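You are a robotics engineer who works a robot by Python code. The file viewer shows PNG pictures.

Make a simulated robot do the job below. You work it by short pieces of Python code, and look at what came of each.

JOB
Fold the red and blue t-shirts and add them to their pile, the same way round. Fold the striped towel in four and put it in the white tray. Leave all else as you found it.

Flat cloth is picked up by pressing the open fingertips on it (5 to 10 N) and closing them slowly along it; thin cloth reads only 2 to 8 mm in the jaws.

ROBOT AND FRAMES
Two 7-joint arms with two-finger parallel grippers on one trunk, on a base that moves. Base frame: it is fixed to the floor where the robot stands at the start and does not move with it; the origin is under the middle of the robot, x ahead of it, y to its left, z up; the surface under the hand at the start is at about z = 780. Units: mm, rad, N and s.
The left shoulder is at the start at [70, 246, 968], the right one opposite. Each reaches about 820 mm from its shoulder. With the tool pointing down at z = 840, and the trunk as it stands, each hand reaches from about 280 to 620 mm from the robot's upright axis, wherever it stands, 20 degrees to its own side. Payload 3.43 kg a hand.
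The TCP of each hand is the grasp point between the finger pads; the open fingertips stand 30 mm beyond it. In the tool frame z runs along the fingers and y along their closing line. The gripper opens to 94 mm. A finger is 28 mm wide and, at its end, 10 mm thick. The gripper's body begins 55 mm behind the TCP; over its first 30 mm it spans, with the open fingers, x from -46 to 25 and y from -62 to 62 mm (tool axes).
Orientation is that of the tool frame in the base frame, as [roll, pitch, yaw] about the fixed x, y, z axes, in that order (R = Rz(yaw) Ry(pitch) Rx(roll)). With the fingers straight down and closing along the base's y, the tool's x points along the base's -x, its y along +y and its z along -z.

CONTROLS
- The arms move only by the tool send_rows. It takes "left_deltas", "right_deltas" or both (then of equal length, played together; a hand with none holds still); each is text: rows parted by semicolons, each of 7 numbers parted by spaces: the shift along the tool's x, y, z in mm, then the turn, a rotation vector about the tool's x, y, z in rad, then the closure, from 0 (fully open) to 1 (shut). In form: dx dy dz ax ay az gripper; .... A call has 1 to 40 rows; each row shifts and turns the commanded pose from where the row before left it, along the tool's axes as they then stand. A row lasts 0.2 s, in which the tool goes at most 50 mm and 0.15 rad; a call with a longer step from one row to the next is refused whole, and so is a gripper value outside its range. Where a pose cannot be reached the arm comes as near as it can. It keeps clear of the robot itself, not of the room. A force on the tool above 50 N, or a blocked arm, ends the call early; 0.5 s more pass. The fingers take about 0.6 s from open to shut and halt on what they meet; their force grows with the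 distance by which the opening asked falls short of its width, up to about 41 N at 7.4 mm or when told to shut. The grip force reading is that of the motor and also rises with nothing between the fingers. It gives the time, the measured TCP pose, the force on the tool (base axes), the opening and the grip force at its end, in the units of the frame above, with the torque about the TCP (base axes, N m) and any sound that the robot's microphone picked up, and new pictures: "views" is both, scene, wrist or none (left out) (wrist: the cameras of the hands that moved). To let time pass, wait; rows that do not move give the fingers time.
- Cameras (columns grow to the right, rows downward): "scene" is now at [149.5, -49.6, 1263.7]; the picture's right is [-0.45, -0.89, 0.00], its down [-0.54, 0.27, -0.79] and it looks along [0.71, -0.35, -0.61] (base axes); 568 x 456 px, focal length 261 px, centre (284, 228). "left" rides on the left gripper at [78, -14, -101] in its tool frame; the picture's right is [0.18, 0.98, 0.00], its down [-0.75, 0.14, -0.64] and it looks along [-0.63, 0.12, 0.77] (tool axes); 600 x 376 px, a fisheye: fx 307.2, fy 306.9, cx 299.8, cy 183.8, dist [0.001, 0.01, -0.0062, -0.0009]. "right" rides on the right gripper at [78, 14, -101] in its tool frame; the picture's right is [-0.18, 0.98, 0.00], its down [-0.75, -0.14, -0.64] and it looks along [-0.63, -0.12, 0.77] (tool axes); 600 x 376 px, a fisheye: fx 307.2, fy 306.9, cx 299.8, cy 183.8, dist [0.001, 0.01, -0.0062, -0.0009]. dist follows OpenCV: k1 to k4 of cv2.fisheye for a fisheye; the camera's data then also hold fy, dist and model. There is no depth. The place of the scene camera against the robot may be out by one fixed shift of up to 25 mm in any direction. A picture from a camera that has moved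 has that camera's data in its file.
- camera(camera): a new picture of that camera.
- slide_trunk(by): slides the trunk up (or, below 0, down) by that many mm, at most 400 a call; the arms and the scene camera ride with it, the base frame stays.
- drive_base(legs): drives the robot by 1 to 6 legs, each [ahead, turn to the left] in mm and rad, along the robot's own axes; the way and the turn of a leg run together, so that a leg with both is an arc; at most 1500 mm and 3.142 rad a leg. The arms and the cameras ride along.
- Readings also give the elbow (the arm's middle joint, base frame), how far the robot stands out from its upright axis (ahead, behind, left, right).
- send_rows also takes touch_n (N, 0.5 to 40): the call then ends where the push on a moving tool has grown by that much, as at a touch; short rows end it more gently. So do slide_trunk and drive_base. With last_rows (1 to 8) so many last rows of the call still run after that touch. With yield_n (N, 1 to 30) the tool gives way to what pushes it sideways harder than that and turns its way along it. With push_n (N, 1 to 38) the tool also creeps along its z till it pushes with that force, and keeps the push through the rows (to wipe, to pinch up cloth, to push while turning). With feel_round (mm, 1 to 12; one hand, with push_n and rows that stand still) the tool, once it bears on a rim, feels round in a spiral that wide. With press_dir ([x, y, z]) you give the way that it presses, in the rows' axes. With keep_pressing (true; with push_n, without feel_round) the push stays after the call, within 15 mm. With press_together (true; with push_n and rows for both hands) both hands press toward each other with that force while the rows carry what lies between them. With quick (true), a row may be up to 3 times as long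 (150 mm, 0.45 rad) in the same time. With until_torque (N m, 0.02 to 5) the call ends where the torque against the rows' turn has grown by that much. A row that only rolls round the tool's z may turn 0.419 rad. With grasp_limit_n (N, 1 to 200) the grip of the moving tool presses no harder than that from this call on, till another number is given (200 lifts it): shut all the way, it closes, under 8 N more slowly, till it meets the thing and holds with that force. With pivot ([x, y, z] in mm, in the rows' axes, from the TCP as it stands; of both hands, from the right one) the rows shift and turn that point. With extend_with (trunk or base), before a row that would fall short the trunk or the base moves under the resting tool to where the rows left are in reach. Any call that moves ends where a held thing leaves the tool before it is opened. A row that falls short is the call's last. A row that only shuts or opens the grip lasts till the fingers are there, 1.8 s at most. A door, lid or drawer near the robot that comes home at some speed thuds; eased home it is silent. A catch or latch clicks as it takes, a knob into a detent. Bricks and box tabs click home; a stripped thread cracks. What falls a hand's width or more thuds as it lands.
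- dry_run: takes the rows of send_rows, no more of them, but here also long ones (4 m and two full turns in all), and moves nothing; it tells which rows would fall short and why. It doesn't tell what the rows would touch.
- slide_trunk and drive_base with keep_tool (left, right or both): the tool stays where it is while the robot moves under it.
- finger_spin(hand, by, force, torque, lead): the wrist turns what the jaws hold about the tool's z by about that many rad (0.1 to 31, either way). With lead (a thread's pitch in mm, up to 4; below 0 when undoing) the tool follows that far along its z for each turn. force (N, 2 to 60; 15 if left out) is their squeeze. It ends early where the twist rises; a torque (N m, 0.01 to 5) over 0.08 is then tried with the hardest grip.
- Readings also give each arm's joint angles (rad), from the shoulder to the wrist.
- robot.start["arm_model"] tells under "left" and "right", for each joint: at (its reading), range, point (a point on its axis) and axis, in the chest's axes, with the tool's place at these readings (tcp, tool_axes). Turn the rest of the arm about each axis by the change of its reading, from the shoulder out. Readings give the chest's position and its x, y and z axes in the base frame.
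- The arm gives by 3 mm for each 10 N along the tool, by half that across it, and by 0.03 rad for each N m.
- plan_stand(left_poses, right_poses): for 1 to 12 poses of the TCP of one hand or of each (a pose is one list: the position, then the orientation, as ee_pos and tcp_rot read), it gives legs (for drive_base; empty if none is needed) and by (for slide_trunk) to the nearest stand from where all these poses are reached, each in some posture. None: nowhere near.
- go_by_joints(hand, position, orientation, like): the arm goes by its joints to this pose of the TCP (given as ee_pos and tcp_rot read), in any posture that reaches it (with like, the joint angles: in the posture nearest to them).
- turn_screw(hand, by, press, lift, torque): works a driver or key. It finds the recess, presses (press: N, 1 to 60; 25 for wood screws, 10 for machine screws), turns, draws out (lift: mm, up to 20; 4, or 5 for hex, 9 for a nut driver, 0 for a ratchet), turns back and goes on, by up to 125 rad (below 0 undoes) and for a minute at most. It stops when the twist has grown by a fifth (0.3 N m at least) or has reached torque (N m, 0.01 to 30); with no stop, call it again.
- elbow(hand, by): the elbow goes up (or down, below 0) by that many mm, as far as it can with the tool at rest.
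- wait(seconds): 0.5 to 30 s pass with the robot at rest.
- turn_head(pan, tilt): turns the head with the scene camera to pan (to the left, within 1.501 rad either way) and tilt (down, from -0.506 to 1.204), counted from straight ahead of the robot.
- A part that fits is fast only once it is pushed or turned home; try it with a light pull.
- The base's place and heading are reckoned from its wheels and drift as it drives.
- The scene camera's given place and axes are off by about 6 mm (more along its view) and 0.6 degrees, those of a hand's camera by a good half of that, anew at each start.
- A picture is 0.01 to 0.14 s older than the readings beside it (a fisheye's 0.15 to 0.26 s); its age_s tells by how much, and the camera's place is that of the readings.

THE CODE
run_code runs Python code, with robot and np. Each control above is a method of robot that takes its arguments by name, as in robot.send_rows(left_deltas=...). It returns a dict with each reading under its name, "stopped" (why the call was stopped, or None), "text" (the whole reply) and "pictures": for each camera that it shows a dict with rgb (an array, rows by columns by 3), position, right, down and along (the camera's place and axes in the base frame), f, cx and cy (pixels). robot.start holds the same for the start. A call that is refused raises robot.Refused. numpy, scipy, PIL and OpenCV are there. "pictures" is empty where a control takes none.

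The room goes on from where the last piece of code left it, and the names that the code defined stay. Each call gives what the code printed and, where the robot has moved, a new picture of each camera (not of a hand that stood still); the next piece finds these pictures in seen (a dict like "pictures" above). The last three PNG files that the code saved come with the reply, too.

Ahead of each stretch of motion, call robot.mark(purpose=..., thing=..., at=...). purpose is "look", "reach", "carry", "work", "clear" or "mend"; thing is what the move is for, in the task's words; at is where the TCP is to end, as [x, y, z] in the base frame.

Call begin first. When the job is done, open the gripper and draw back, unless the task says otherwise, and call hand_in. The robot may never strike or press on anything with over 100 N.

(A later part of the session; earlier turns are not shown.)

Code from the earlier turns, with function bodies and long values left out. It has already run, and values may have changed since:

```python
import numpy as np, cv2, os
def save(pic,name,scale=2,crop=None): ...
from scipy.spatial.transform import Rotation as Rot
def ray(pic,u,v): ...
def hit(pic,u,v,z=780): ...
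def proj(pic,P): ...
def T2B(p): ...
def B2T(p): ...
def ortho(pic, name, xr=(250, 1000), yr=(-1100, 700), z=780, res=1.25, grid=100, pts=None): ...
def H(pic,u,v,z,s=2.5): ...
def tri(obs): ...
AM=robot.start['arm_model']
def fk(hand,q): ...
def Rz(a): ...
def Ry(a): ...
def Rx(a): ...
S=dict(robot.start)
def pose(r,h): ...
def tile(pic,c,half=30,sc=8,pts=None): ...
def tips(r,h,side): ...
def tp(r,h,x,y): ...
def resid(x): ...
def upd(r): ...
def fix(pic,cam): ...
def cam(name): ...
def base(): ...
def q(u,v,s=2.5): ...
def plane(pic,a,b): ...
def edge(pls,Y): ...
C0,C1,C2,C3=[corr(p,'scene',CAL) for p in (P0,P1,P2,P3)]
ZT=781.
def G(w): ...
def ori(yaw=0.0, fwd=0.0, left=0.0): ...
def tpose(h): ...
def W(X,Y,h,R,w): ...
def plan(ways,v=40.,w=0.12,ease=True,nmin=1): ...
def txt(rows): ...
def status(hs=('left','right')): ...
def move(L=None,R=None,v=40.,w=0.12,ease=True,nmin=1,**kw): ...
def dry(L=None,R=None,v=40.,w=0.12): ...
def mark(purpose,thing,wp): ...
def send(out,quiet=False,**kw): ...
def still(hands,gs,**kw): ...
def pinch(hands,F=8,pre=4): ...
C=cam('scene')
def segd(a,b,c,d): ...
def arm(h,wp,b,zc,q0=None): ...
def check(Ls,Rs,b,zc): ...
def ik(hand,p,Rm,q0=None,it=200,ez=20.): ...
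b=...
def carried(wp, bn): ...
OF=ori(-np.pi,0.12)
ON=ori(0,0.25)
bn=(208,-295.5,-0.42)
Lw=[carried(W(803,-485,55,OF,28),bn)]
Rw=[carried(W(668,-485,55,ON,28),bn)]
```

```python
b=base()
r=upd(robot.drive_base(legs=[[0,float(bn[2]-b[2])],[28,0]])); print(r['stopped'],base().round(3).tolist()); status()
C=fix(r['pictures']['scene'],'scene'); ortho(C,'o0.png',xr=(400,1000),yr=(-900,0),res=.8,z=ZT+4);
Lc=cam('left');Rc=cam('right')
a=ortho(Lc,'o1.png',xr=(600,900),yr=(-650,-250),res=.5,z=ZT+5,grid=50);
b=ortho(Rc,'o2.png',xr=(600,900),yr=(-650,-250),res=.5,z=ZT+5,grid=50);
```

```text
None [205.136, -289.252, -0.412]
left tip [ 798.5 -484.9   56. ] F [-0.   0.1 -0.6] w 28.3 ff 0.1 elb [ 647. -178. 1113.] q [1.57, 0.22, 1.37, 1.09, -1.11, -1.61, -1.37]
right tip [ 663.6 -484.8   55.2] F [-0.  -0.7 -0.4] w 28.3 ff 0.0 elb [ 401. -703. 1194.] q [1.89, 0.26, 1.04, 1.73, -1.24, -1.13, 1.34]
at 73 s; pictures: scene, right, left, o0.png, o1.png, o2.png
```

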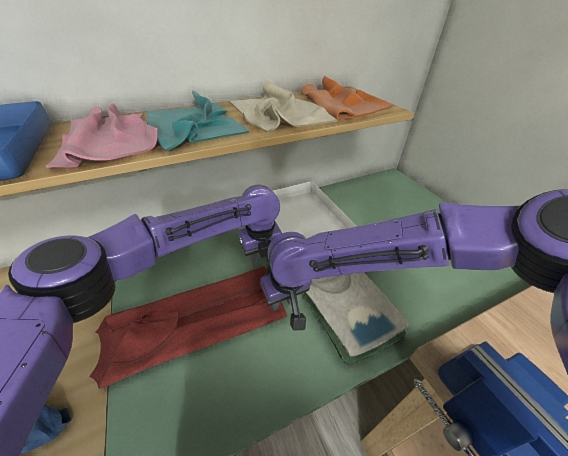

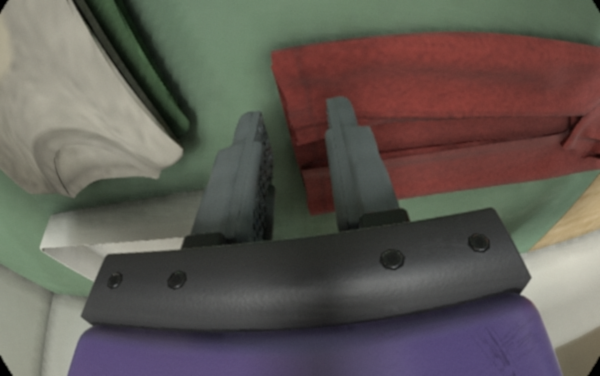

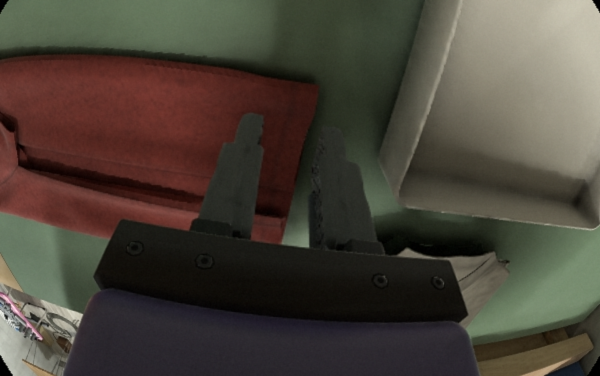

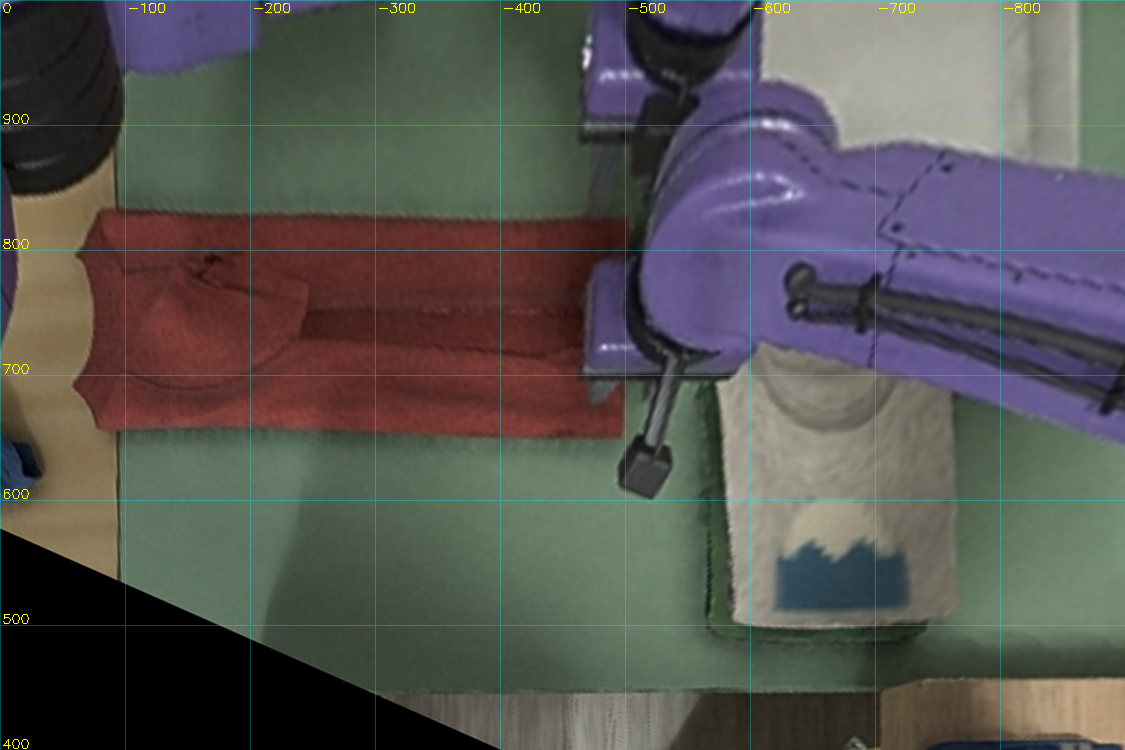

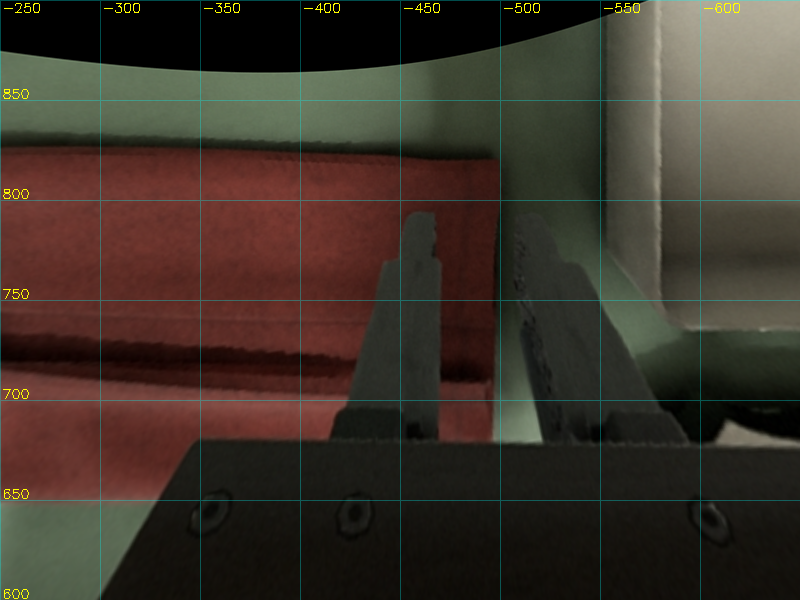

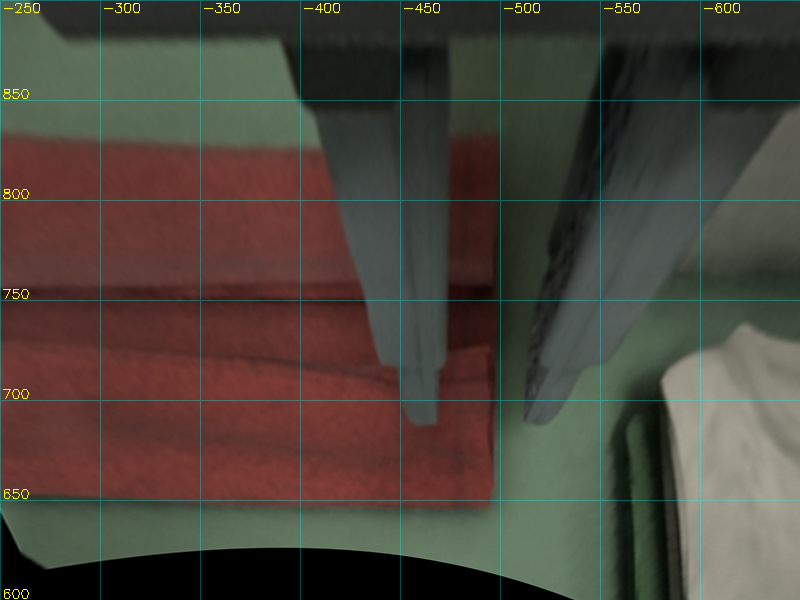

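```python
Lw=[W(803,-480,12,OF,34)]; Rw=[W(671,-479,13,ON,34)]
mark('reach','red t-shirt',Rw[-1])
move(Lw,Rw,v=18,ease=False,quiet=True)
r=pinch(['left','right'],pre=5)
Lc=cam('left');Rc=cam('right')
save(np.hstack([Lc['rgb'][40:220,180:420],Rc['rgb'][40:220,180:420]]),'t.png',3)
```

```text
left tip [ 804.3 -480.1    5.3] F [0.6 0.5 8.4] w 7.1 ff 6.7 elb [ 643. -185. 1090.] q [1.5, 0.2, 1.31, 1.02, -1.17, -1.5, -1.44]
right tip [ 673.6 -478.4    5.2] F [-0.2 -0.4  8.2] w 2.3 ff 37.0 elb [ 417. -690. 1164.] q [1.78, 0.2, 1.0, 1.64, -1.34, -1.04, 1.33]
at 82 s; pictures: scene, right, left, t.png
```

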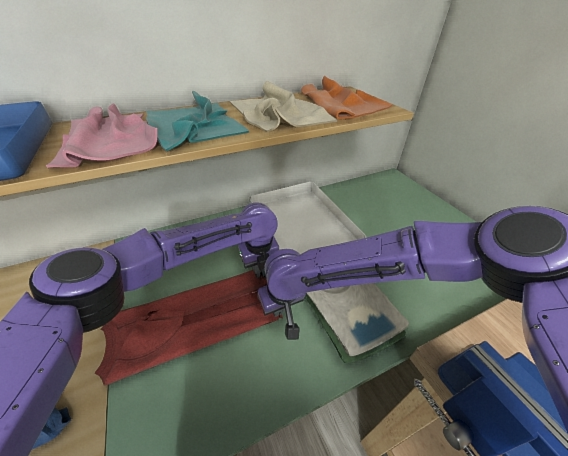

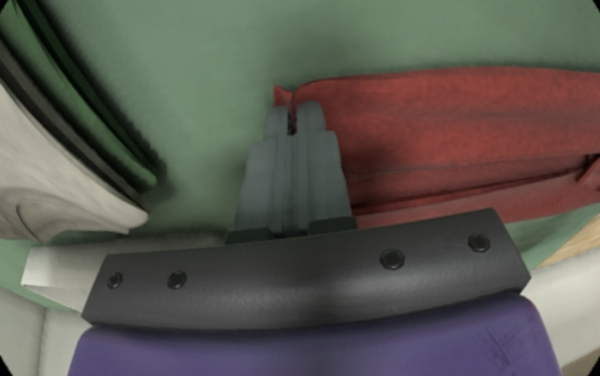

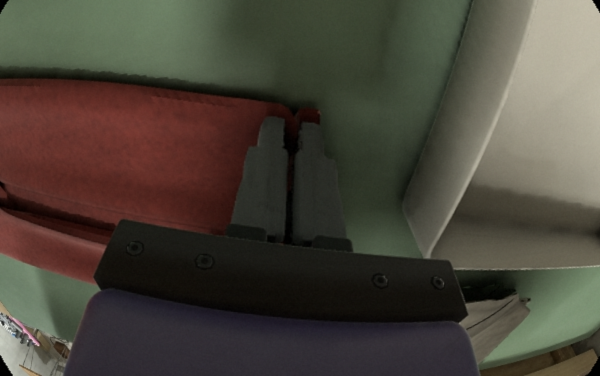

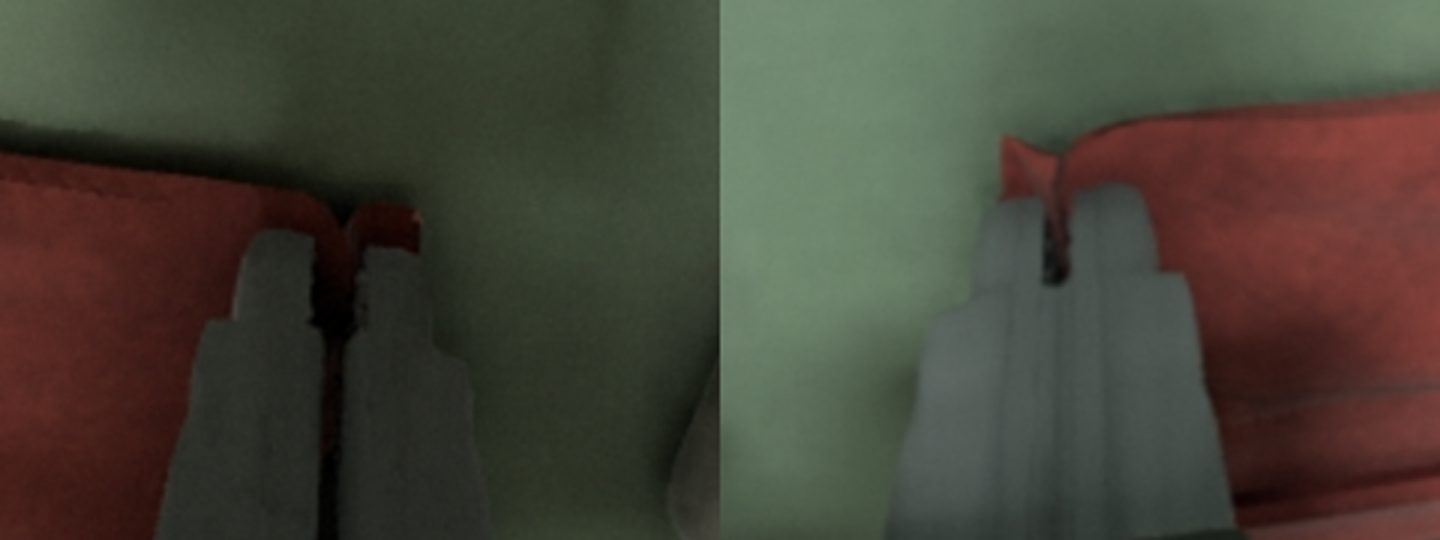

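```python
still(['left','right'],[1.,1.])
Lw=[W(803,-468,70,OF,0)]; Rw=[W(671,-467,70,ON,0)]
mark('work','red t-shirt',Rw[-1])
r=move(Lw,Rw,v=25)
```

```text
left tip [ 804.3 -480.1    5.3] F [-0.1  0.5  8.1] w 7.1 ff 6.4 elb [ 643. -185. 1090.] q [1.5, 0.2, 1.31, 1.02, -1.17, -1.5, -1.44]
right tip [ 673.6 -478.4    5.2] F [-0.3 -0.8  8.1] w 2.3 ff 37.3 elb [ 417. -690. 1164.] q [1.78, 0.2, 1.0, 1.64, -1.34, -1.04, 1.33]
left tip [ 803.8 -468.5   65.7] F [ 0.   0.1 -0.3] w 6.9 ff 5.7 elb [ 651. -164. 1125.] q [1.62, 0.27, 1.33, 1.14, -1.07, -1.61, -1.37]
right tip [ 672.1 -468.1   65.7] F [ 0.3 -0.4 -1. ] w 2.3 ff 37.5 elb [ 408. -690. 1198.] q [1.9, 0.21, 1.06, 1.69, -1.19, -1.15, 1.33]
at 84 s; pictures: scene, right, left
```

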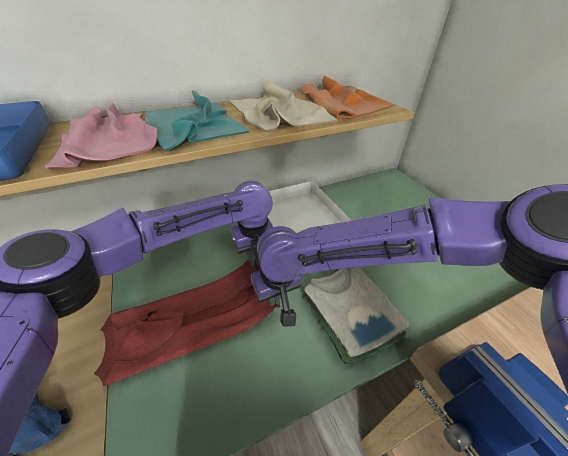

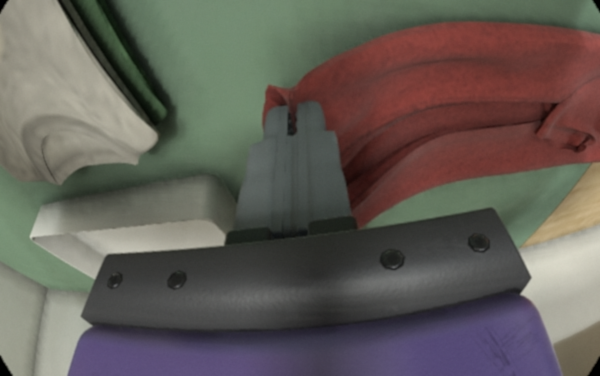

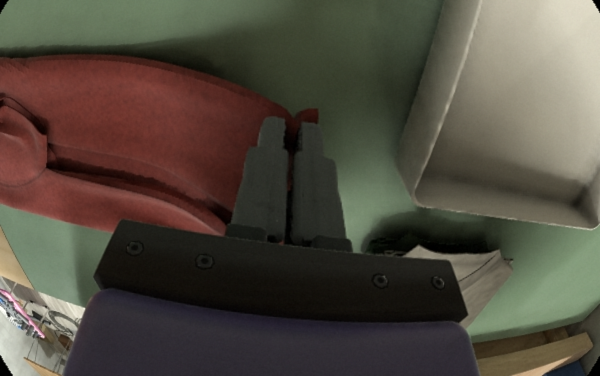

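```python
C=cam('scene'); save(C,'s.png',2.5)
g=cv2.cvtColor(C['rgb'],cv2.COLOR_RGB2HSV)
def lowedge(pic,us,v0,v1):
    im=pic['rgb'].astype(float); out=[]
    for u in us:
        col=(im[v0(u):v1(u),u-1:u+2,0]-im[v0(u):v1(u),u-1:u+2,2]).mean(1); d=np.diff(col); k=int(np.argmin(d)); ks=np.arange(max(k-1,0),min(k+2,len(d))); w=np.clip(-d[ks],0,None)
        out.append((u,v0(u)+(ks*w).sum()/w.sum()+0.5))
    out=np.array(out); c=np.polyfit(out[:,0],out[:,1],1); return plane(pic,(us[0],np.polyval(c,us[0])),(us[-1],np.polyval(c,us[-1])))
pa=lowedge(C,range(10,400,10),lambda u:int(198-u*0.19-7),lambda u:int(198-u*0.19+7))
pb=lowedge(C0,range(10,230,10),lambda u:73,lambda u:84)
for Y in (-100,-300,-500): print(edge([pa,pb],Y))
print(pa,pb)
```

```text
[ 842.3 1144.2]
[ 842.9 1145. ]
[ 843.5 1145.7]
(array([-0.4, -0. , -0.9]), array([ 342.6, -348.7, 1388.1])) (array([-0.1, -0. , -1. ]), array([ 149.4,   28.8, 1244.7]))
at 84 s; pictures: s.png
```

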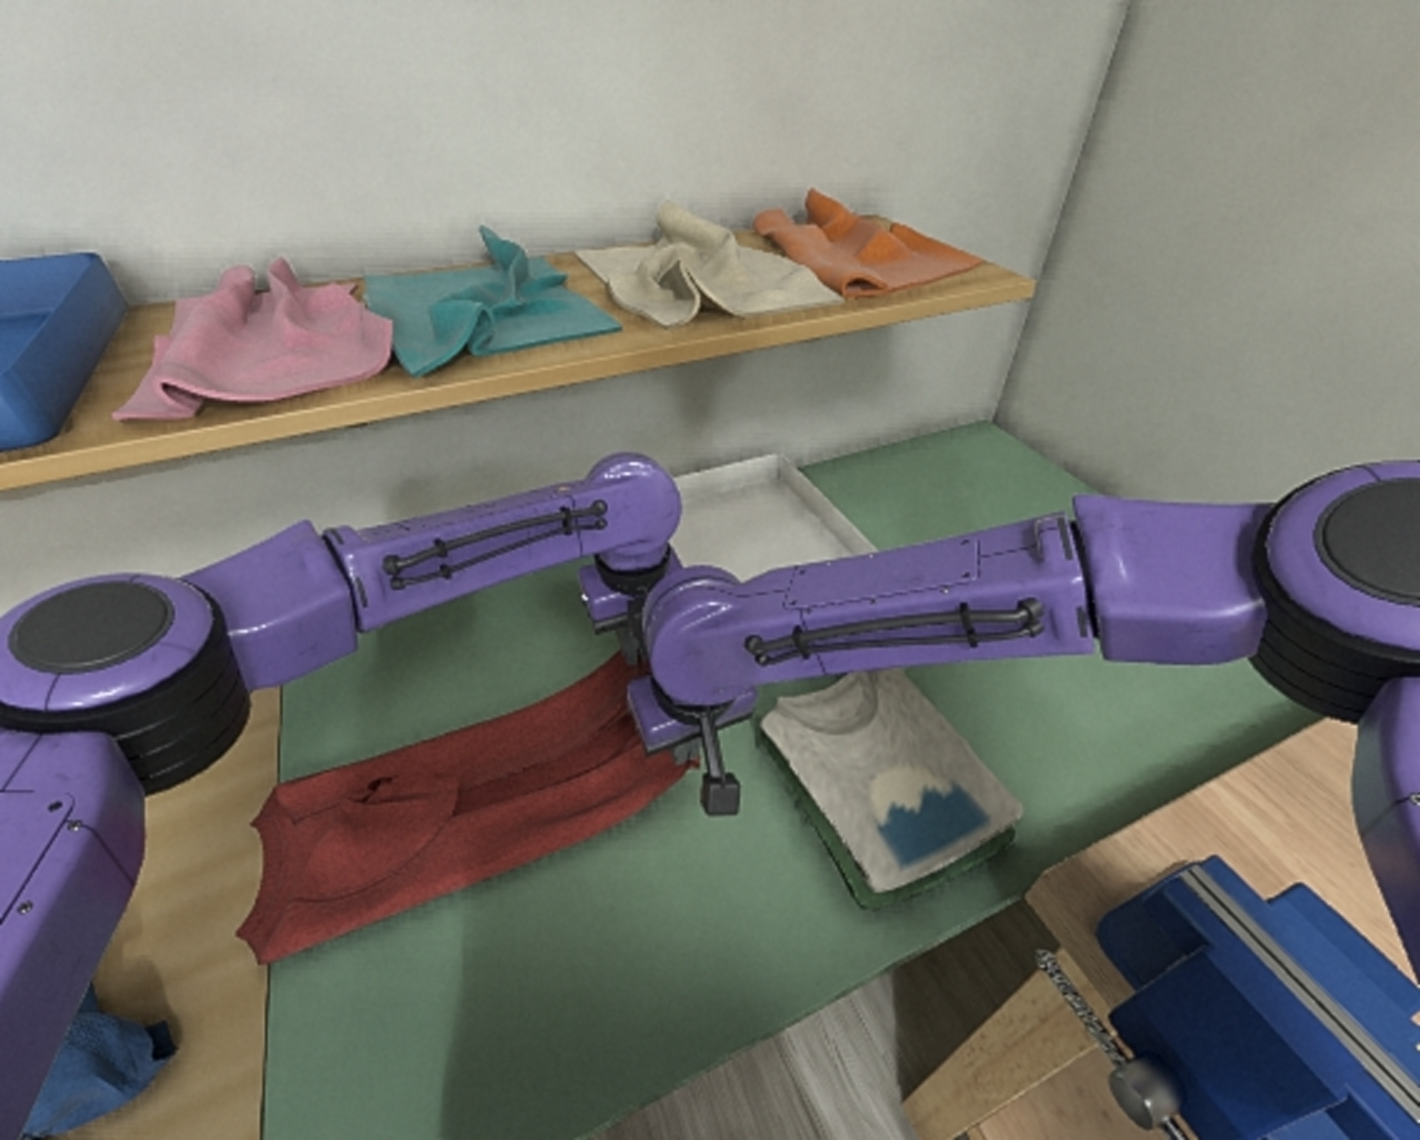

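```python
Lw=[W(801,-495,115,OF,0),W(799,-528,140,OF,0)]; Rw=[(p-[132,0,0],ON,g) for p,_,g in Lw]
dry(Lw+[W(803,-380,120,OF,0),W(805,-255,15,OF,0)],Rw+[W(671,-380,120,ON,0),W(673,-255,15,ON,0)],v=25)
mark('work','red t-shirt',Rw[-1])
r=move(Lw,Rw,v=22)
C=cam('scene'); ortho(C,'o0.png',xr=(550,950),yr=(-600,0),res=.6,z=ZT+5,grid=50);
```

```text
19 every row is in reach
left tip [ 798.9 -528.3  140.1] F [-0.5  0.8 -0.4] w 6.9 ff 5.4 elb [ 626. -226. 1151.] q [1.7, 0.04, 1.38, 0.85, -0.92, -1.78, -1.37]
right tip [ 666.9 -527.   139.9] F [ 0.5  0.7 -1.2] w 2.3 ff 37.8 elb [ 364. -730. 1231.] q [2.04, 0.4, 1.1, 1.76, -1.02, -1.26, 1.2]
at 86 s; pictures: scene, right, left, o0.png
```

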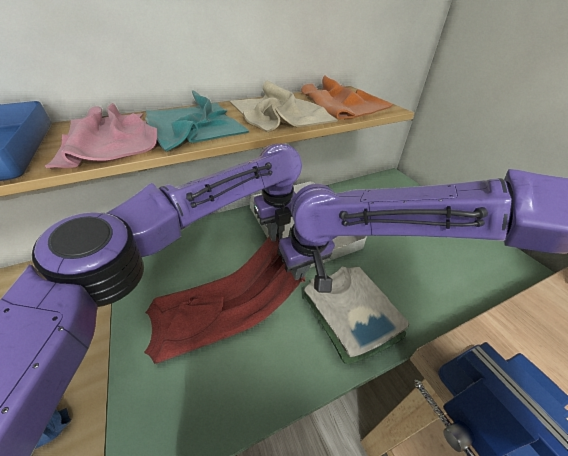

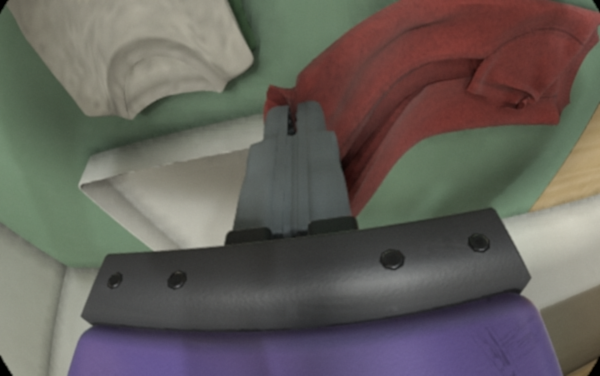

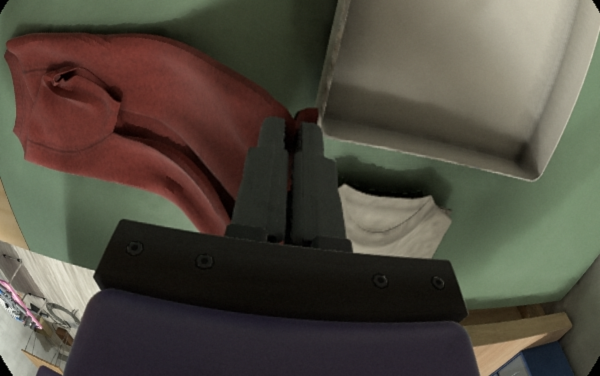

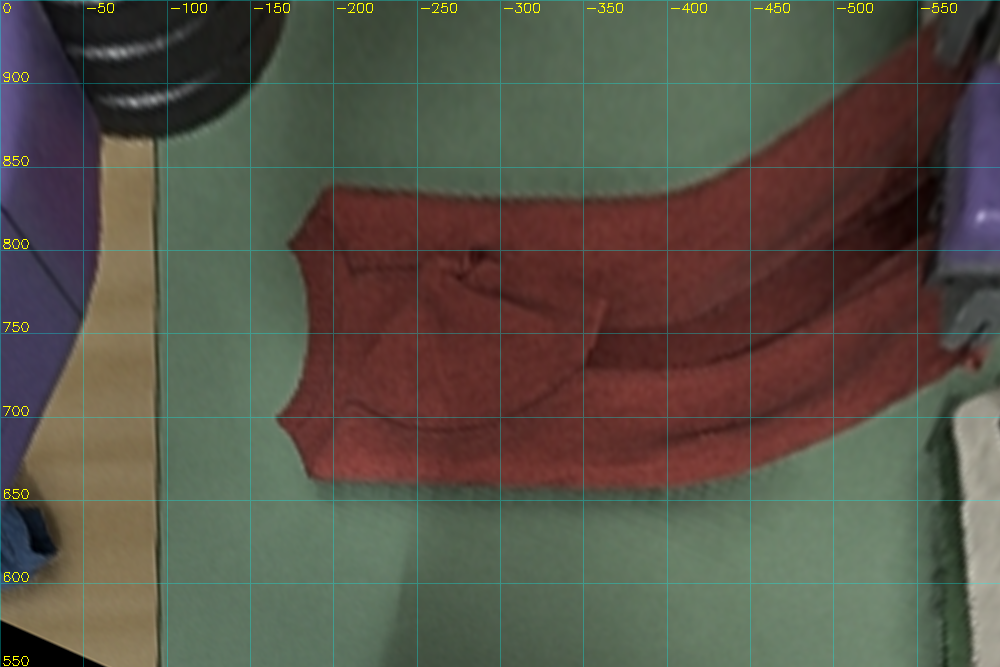

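```python
Lw=[W(803,-420,140,OF,0),W(808,-320,108,OF,0),W(814,-250,48,OF,0),W(816,-224,20,OF,0)]; Rw=[(p-[132,0,0],ON,g) for p,_,g in Lw]
dry(Lw,Rw,v=25)
```

```text
16 right hand would fall short: row 15, 16 (row 15: joint 2 at its end (1 is at the shoulder); short by 8.0 mm and 0.0 rad; no clear posture reaches the last pose from here; it does with the tool turned by [0.227, -0.105, 0.07] rad about the base axes; with extend_with the robot looks for a place from which the rows are in reach)
at 86 s; pictures: scene
```

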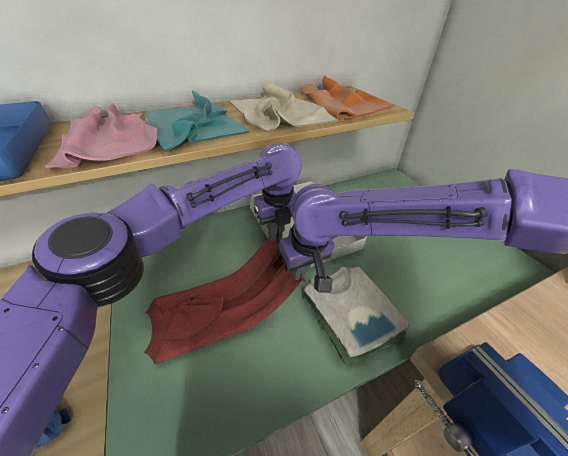

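```python
OF2=Rx(-0.15)@OF
Lw=[W(797,-575,142,OF2,0),W(801,-465,142,OF,0),W(806,-365,108,OF,0),W(812,-297,48,OF,0),W(814,-271,20,OF,0)]; Rw=[(p-[132,0,0],ON,g) for p,_,g in Lw]
dry(Lw+[W(816,-245,8,OF,0)],Rw+[W(684,-245,8,ON,0)],v=25)
```

```text
19 every row is in reach
at 86 s; pictures: scene
```

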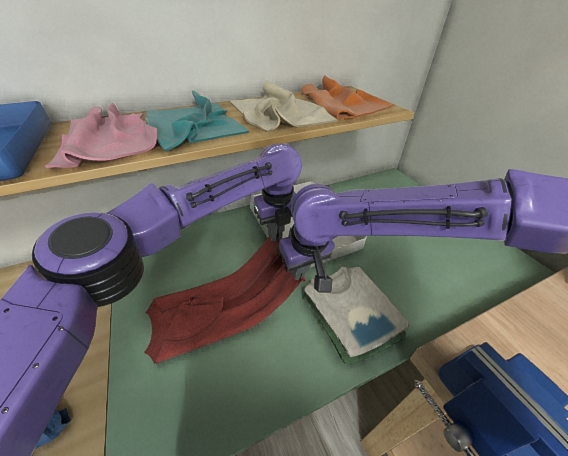

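```python
mark('work','red t-shirt',Rw[-1])
move(Lw[:1],Rw[:1],v=16,quiet=True)
r=move(Lw[1:4],Rw[1:4],v=26)
Lc=cam('left');Rc=cam('right')
a=ortho(Lc,'o1.png',xr=(600,900),yr=(-550,-150),res=.5,z=ZT+5,grid=50);
b=ortho(Rc,'o2.png',xr=(600,900),yr=(-550,-150),res=.5,z=ZT+5,grid=50);
```

```text
left tip [ 812.8 -297.6   47.2] F [-0.6 -0.4  0.1] w 6.9 ff 5.5 elb [ 644.   -3. 1126.] q [1.65, 0.84, 1.28, 1.64, -1.2, -1.53, -1.46]
right tip [ 681.  -296.6   48.9] F [ 0.4 -0.8 -0.1] w 2.3 ff 36.6 elb [ 453. -550. 1181.] q [1.85, -0.3, 1.09, 1.35, -1.09, -1.17, 1.52]
at 91 s; pictures: scene, right, left, o1.png, o2.png
```

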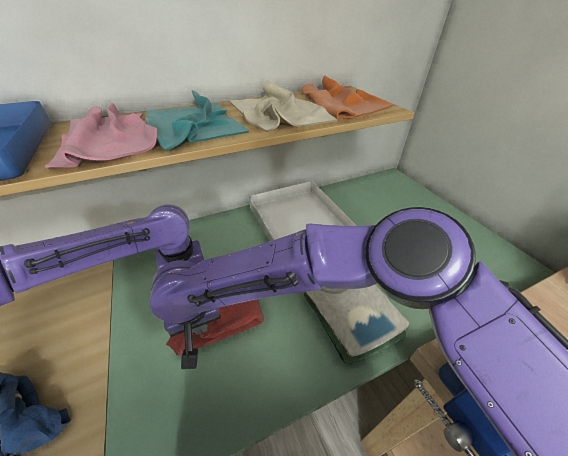

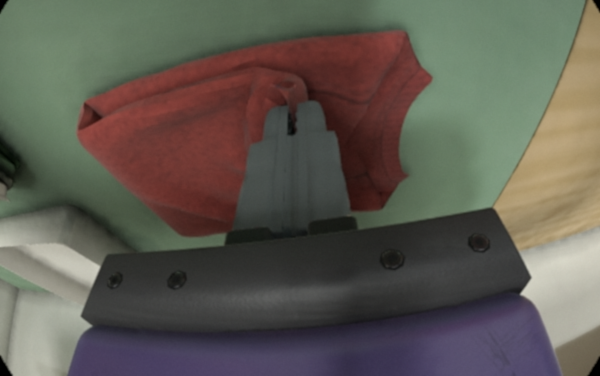

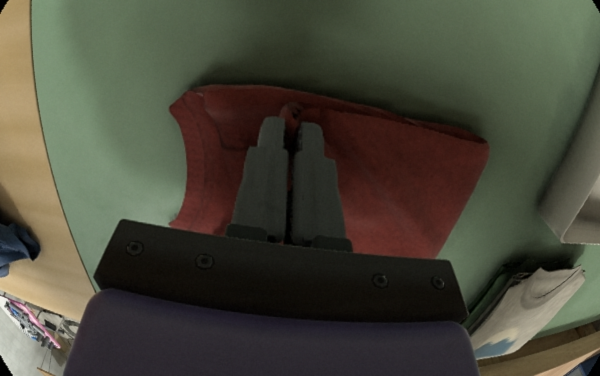

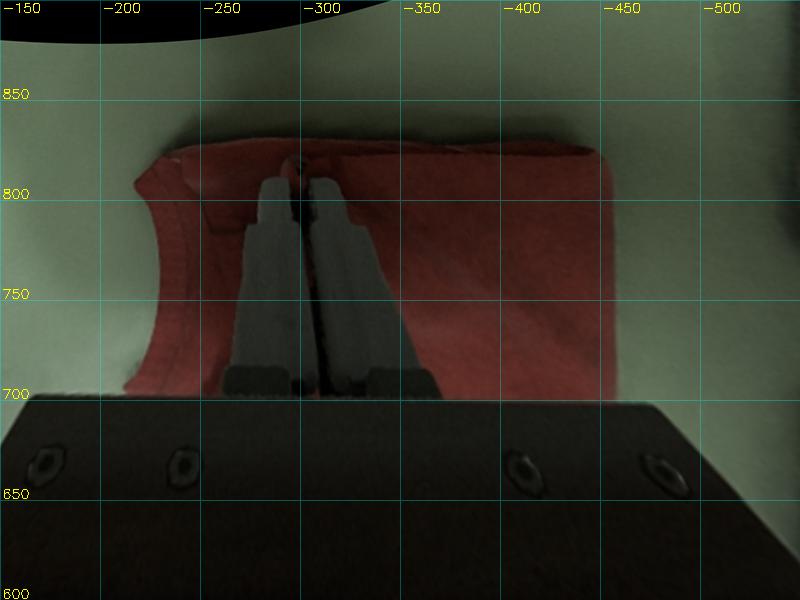

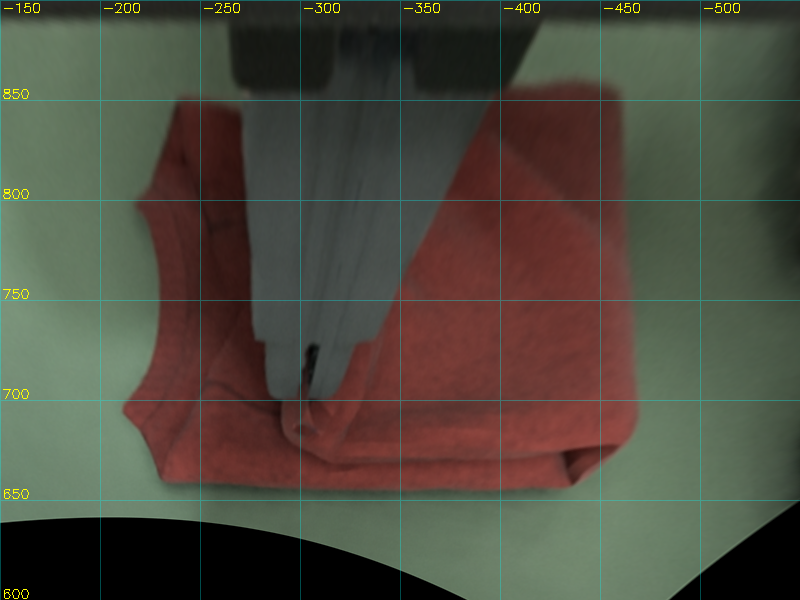

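```python
Lw=[W(812,-268,24,OF,0),W(812,-257,18,OF,0)]; Rw=[(p-[133,0,-2],ON,g) for p,_,g in Lw]
mark('work','red t-shirt',Rw[-1])
move(Lw,Rw,v=14)
still(['left','right'],[G(20)],quiet=True)
Lw=[W(812,-243,42,OF,48)]; Rw=[(p-[133,0,-2],ON,g) for p,_,g in Lw]
r=move(Lw,Rw,v=12,ease=False)
Lc=cam('left');Rc=cam('right')
a=ortho(Lc,'o1.png',xr=(600,900),yr=(-550,-150),res=.5,z=ZT+12,grid=50);
b=ortho(Rc,'o2.png',xr=(600,900),yr=(-550,-150),res=.5,z=ZT+12,grid=50);
```

```text
left tip [ 811.9 -257.    19. ] F [-0.7 -0.7  1.9] w 6.9 ff 5.7 elb [ 633.   27. 1112.] q [1.58, 0.95, 1.28, 1.7, -1.29, -1.48, -1.51]
right tip [ 679.  -257.    19.5] F [ 0.7 -0.8 -0.3] w 2.3 ff 36.7 elb [ 459. -524. 1133.] q [1.67, -0.4, 1.15, 1.2, -1.19, -1.27, 1.56]
left tip [ 812.1 -242.9   42. ] F [-0.3  0.2  0. ] w 48.1 ff 0.0 elb [ 626.   41. 1121.] q [1.63, 1.0, 1.29, 1.74, -1.25, -1.53, -1.52]
right tip [ 678.9 -243.    43.7] F [-0.  -0.1 -0.6] w 48.3 ff 0.1 elb [ 458. -518. 1132.] q [1.66, -0.41, 1.24, 1.17, -1.2, -1.39, 1.6]
at 99 s; pictures: scene, right, left, o1.png, o2.png
```

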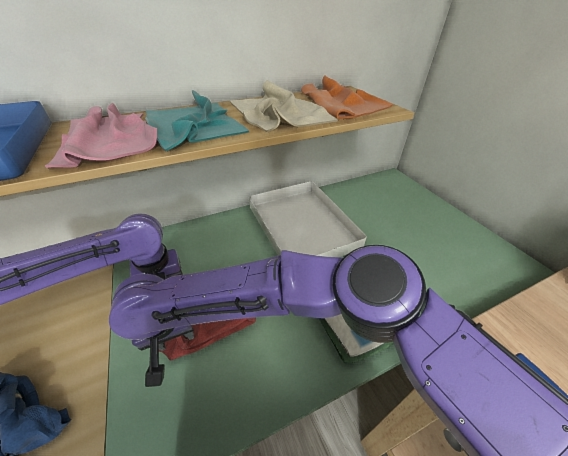

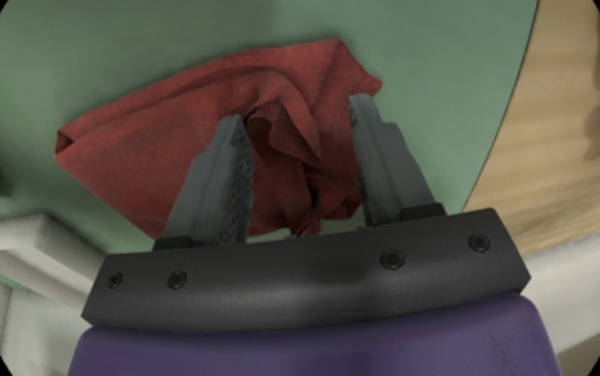

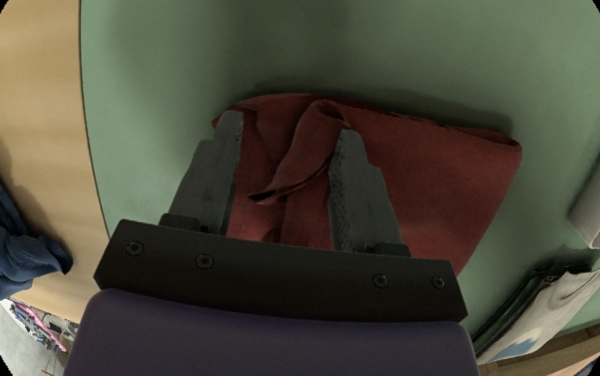

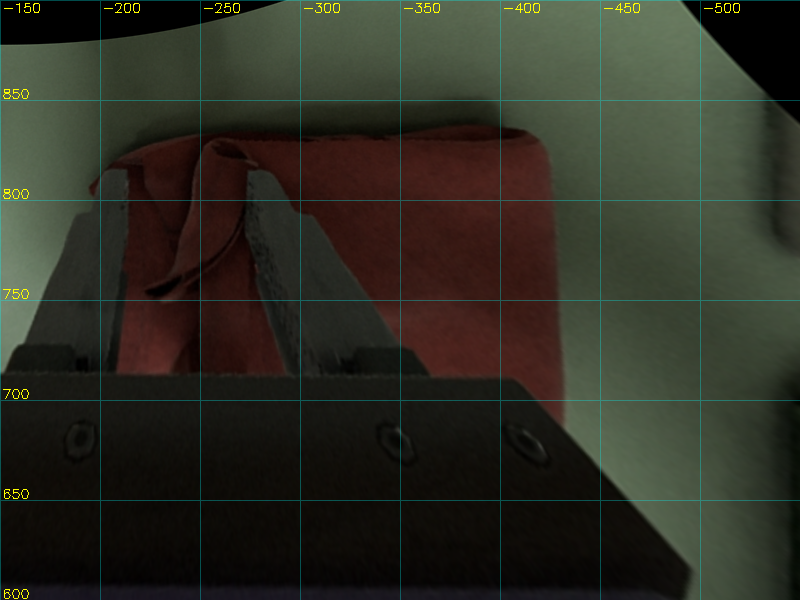

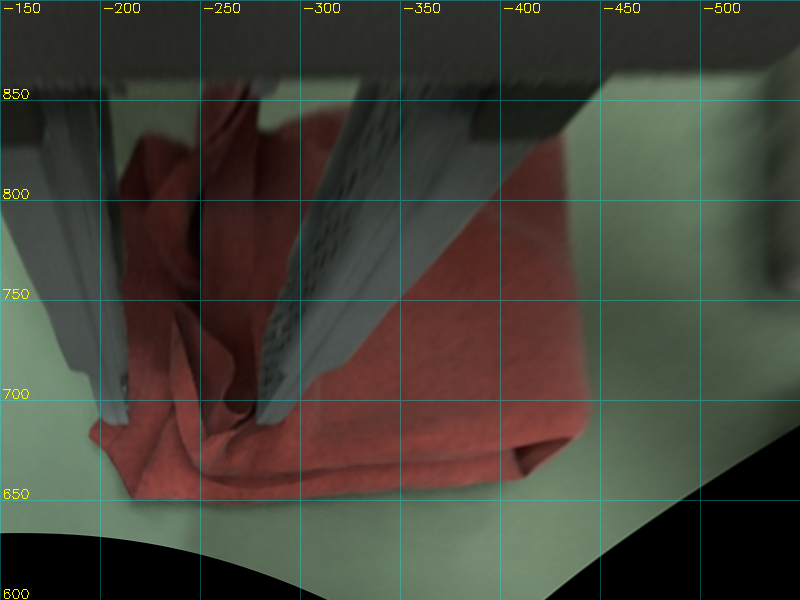

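```python
def bright(im,g=0.6): return (255*(np.asarray(im)/255.)**g).astype(np.uint8)
save(bright(Rc['rgb']),'t1.png',3.5,crop=(40,20,420,260)); save(bright(Lc['rgb']),'t2.png',3.5,crop=(180,60,540,260))
```

```text
at 99 s; pictures: t1.png, t2.png
```

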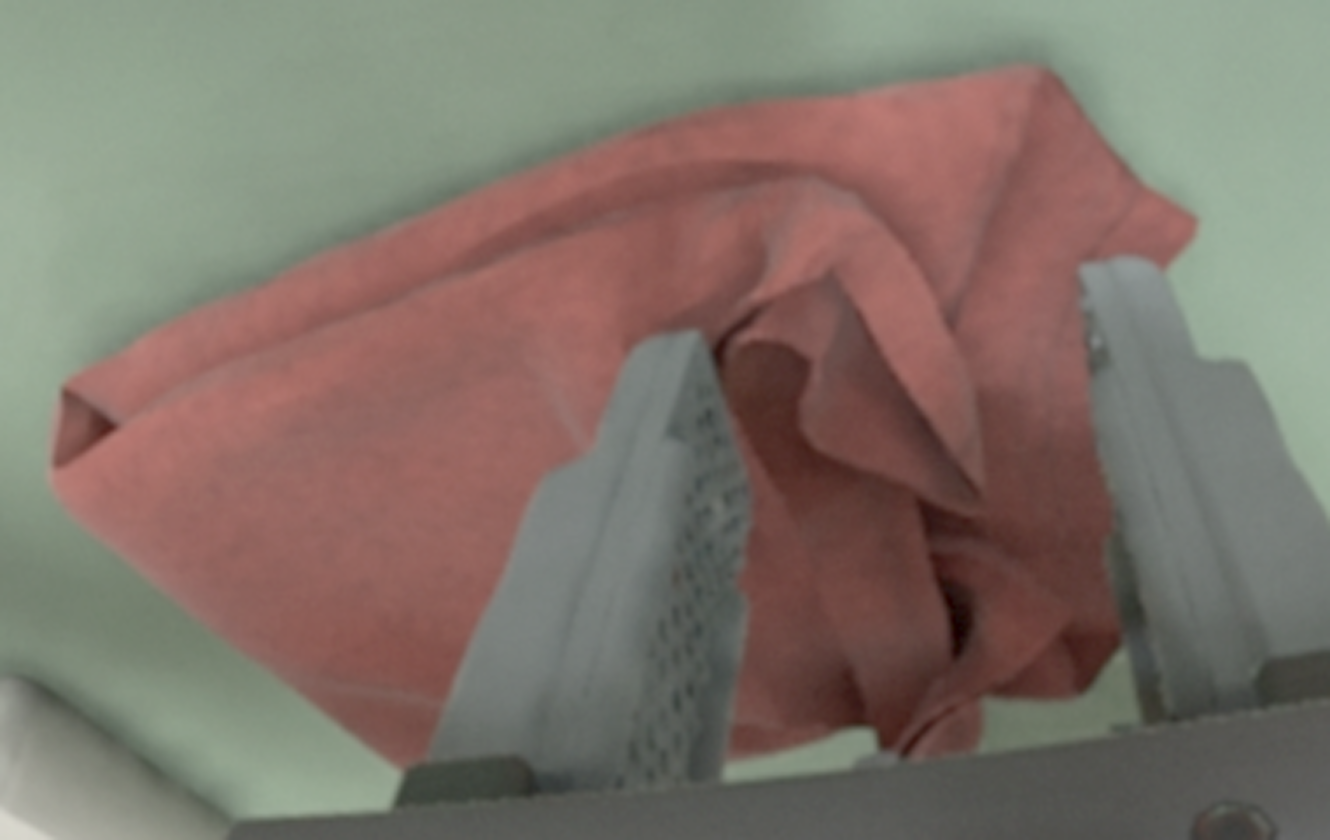

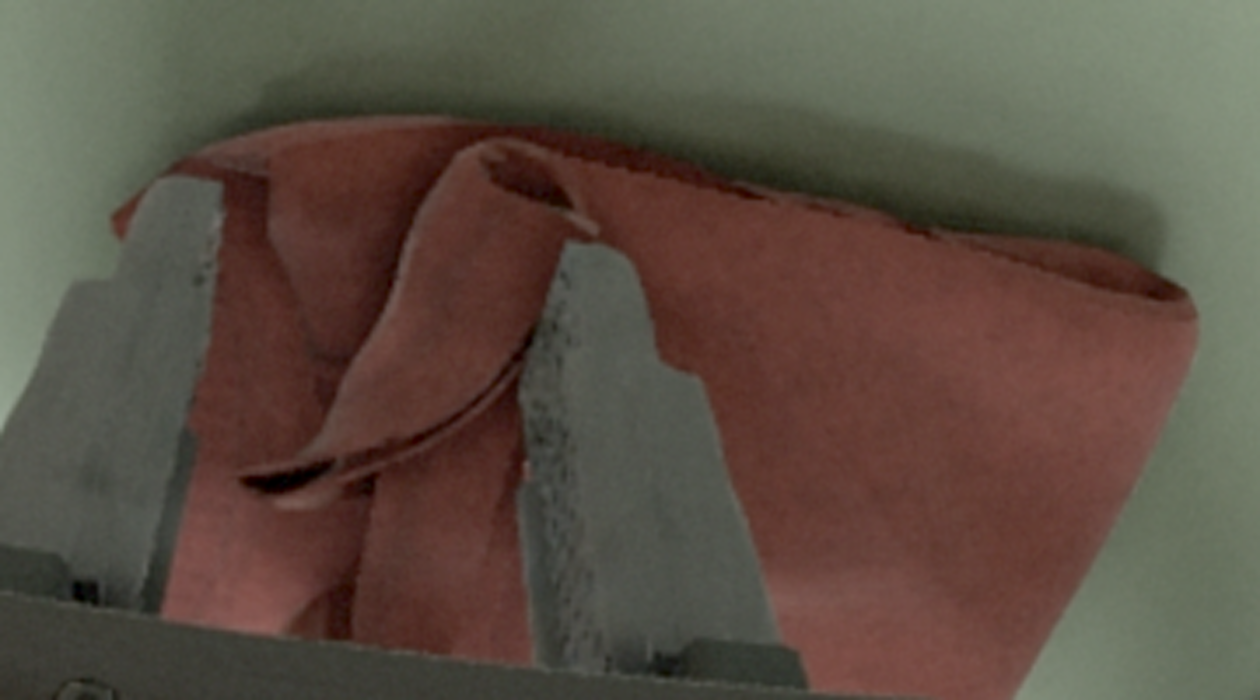

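```python
OF3=Rx(0.14)@OF; ON3=Rx(0.14)@ON
Lw=[W(812,-255,68,OF,46),W(810,-370,62,OF3,36),W(809,-412,38,OF3,34)]; Rw=[(p-[130,0,-1],R,g) for (p,_,g),R in zip(Lw,(ON,ON3,ON3))]
dry(Lw,Rw,v=28)
mark('reach','red t-shirt',Rw[-1])
r=move(Lw,Rw,v=28)
Lc=cam('left');Rc=cam('right')
a=ortho(Lc,'o1.png',xr=(600,900),yr=(-550,-150),res=.5,z=ZT+12,grid=50);
b=ortho(Rc,'o2.png',xr=(600,900),yr=(-550,-150),res=.5,z=ZT+12,grid=50);
```

```text
9 every row is in reach
left tip [ 809.3 -412.    37.3] F [-0.5  0.5  0.1] w 34.0 ff 0.0 elb [ 655. -143. 1117.] q [1.6, 0.35, 1.27, 1.2, -1.08, -1.69, -1.34]
right tip [ 678.2 -411.3   39. ] F [ 0.7 -0.2 -0.7] w 33.4 ff 0.0 elb [ 421. -691. 1131.] q [1.65, 0.2, 1.25, 1.62, -1.33, -1.18, 1.38]
at 102 s; pictures: scene, right, left, o1.png, o2.png
```

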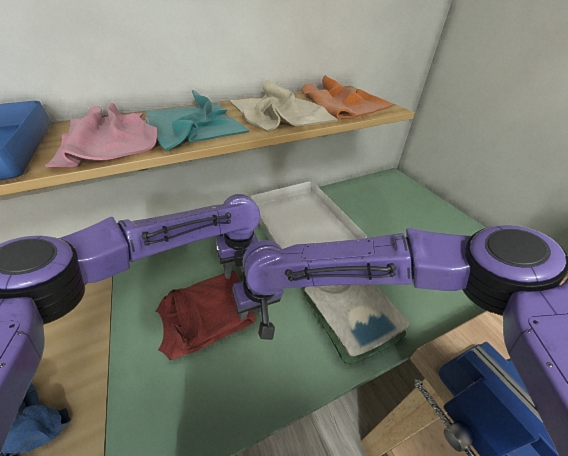

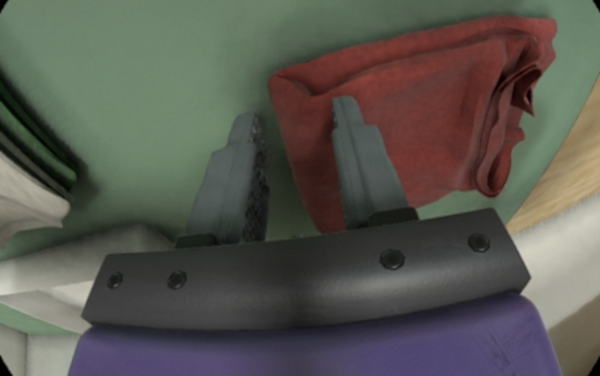

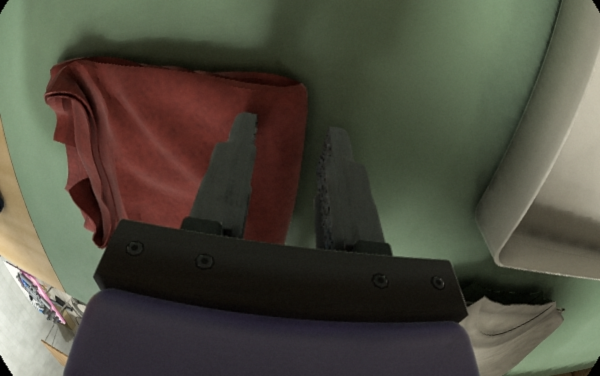

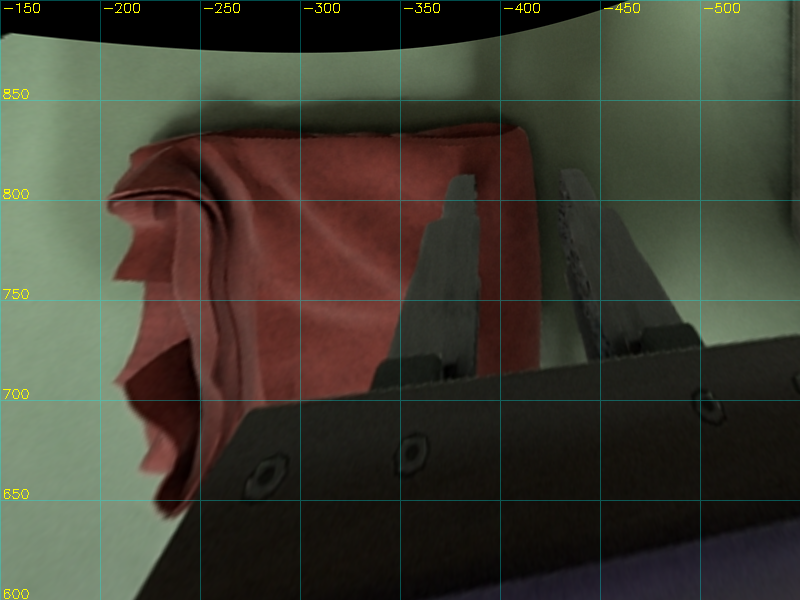

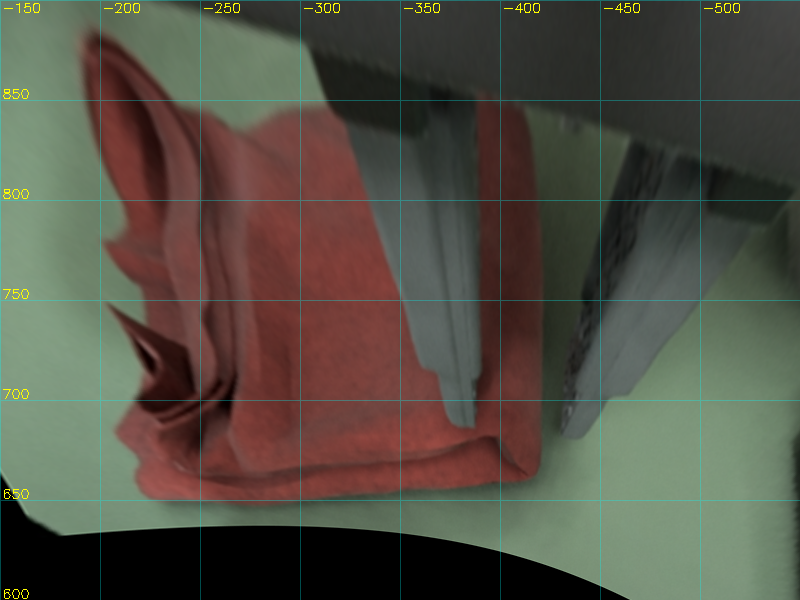

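```python
Lw=[W(811,-401,16,OF3,34)]; Rw=[W(683,-404,17,ON3,34)]
mark('reach','red t-shirt',Rw[-1])
move(Lw,Rw,v=12,ease=False)
r=pinch(['left','right'],pre=6,F=9)
Lc=cam('left');Rc=cam('right')
save(bright(np.hstack([Lc['rgb'][20:240,160:420],Rc['rgb'][20:240,180:440]])),'t.png',2.8)
```

```text
left tip [ 811.2 -402.1   16.8] F [-0.5 -0.3  0.3] w 34.0 ff 0.0 elb [ 656. -137. 1110.] q [1.57, 0.37, 1.25, 1.22, -1.13, -1.64, -1.36]
right tip [ 683.3 -404.6   16.2] F [ 0.2 -0.4 -0.1] w 33.4 ff 0.1 elb [ 426. -680. 1116.] q [1.59, 0.16, 1.24, 1.56, -1.38, -1.16, 1.38]
left tip [ 812.2 -399.9    7.8] F [ 0.1 -0.4  8.8] w 8.1 ff 31.1 elb [ 656. -140. 1107.] q [1.56, 0.36, 1.23, 1.2, -1.14, -1.61, -1.39]
right tip [ 686.9 -400.6    6. ] F [-1.4  0.4 10.7] w 8.3 ff 14.6 elb [ 430. -673. 1111.] q [1.58, 0.13, 1.22, 1.52, -1.39, -1.13, 1.36]
at 111 s; pictures: scene, right, left, t.png
```

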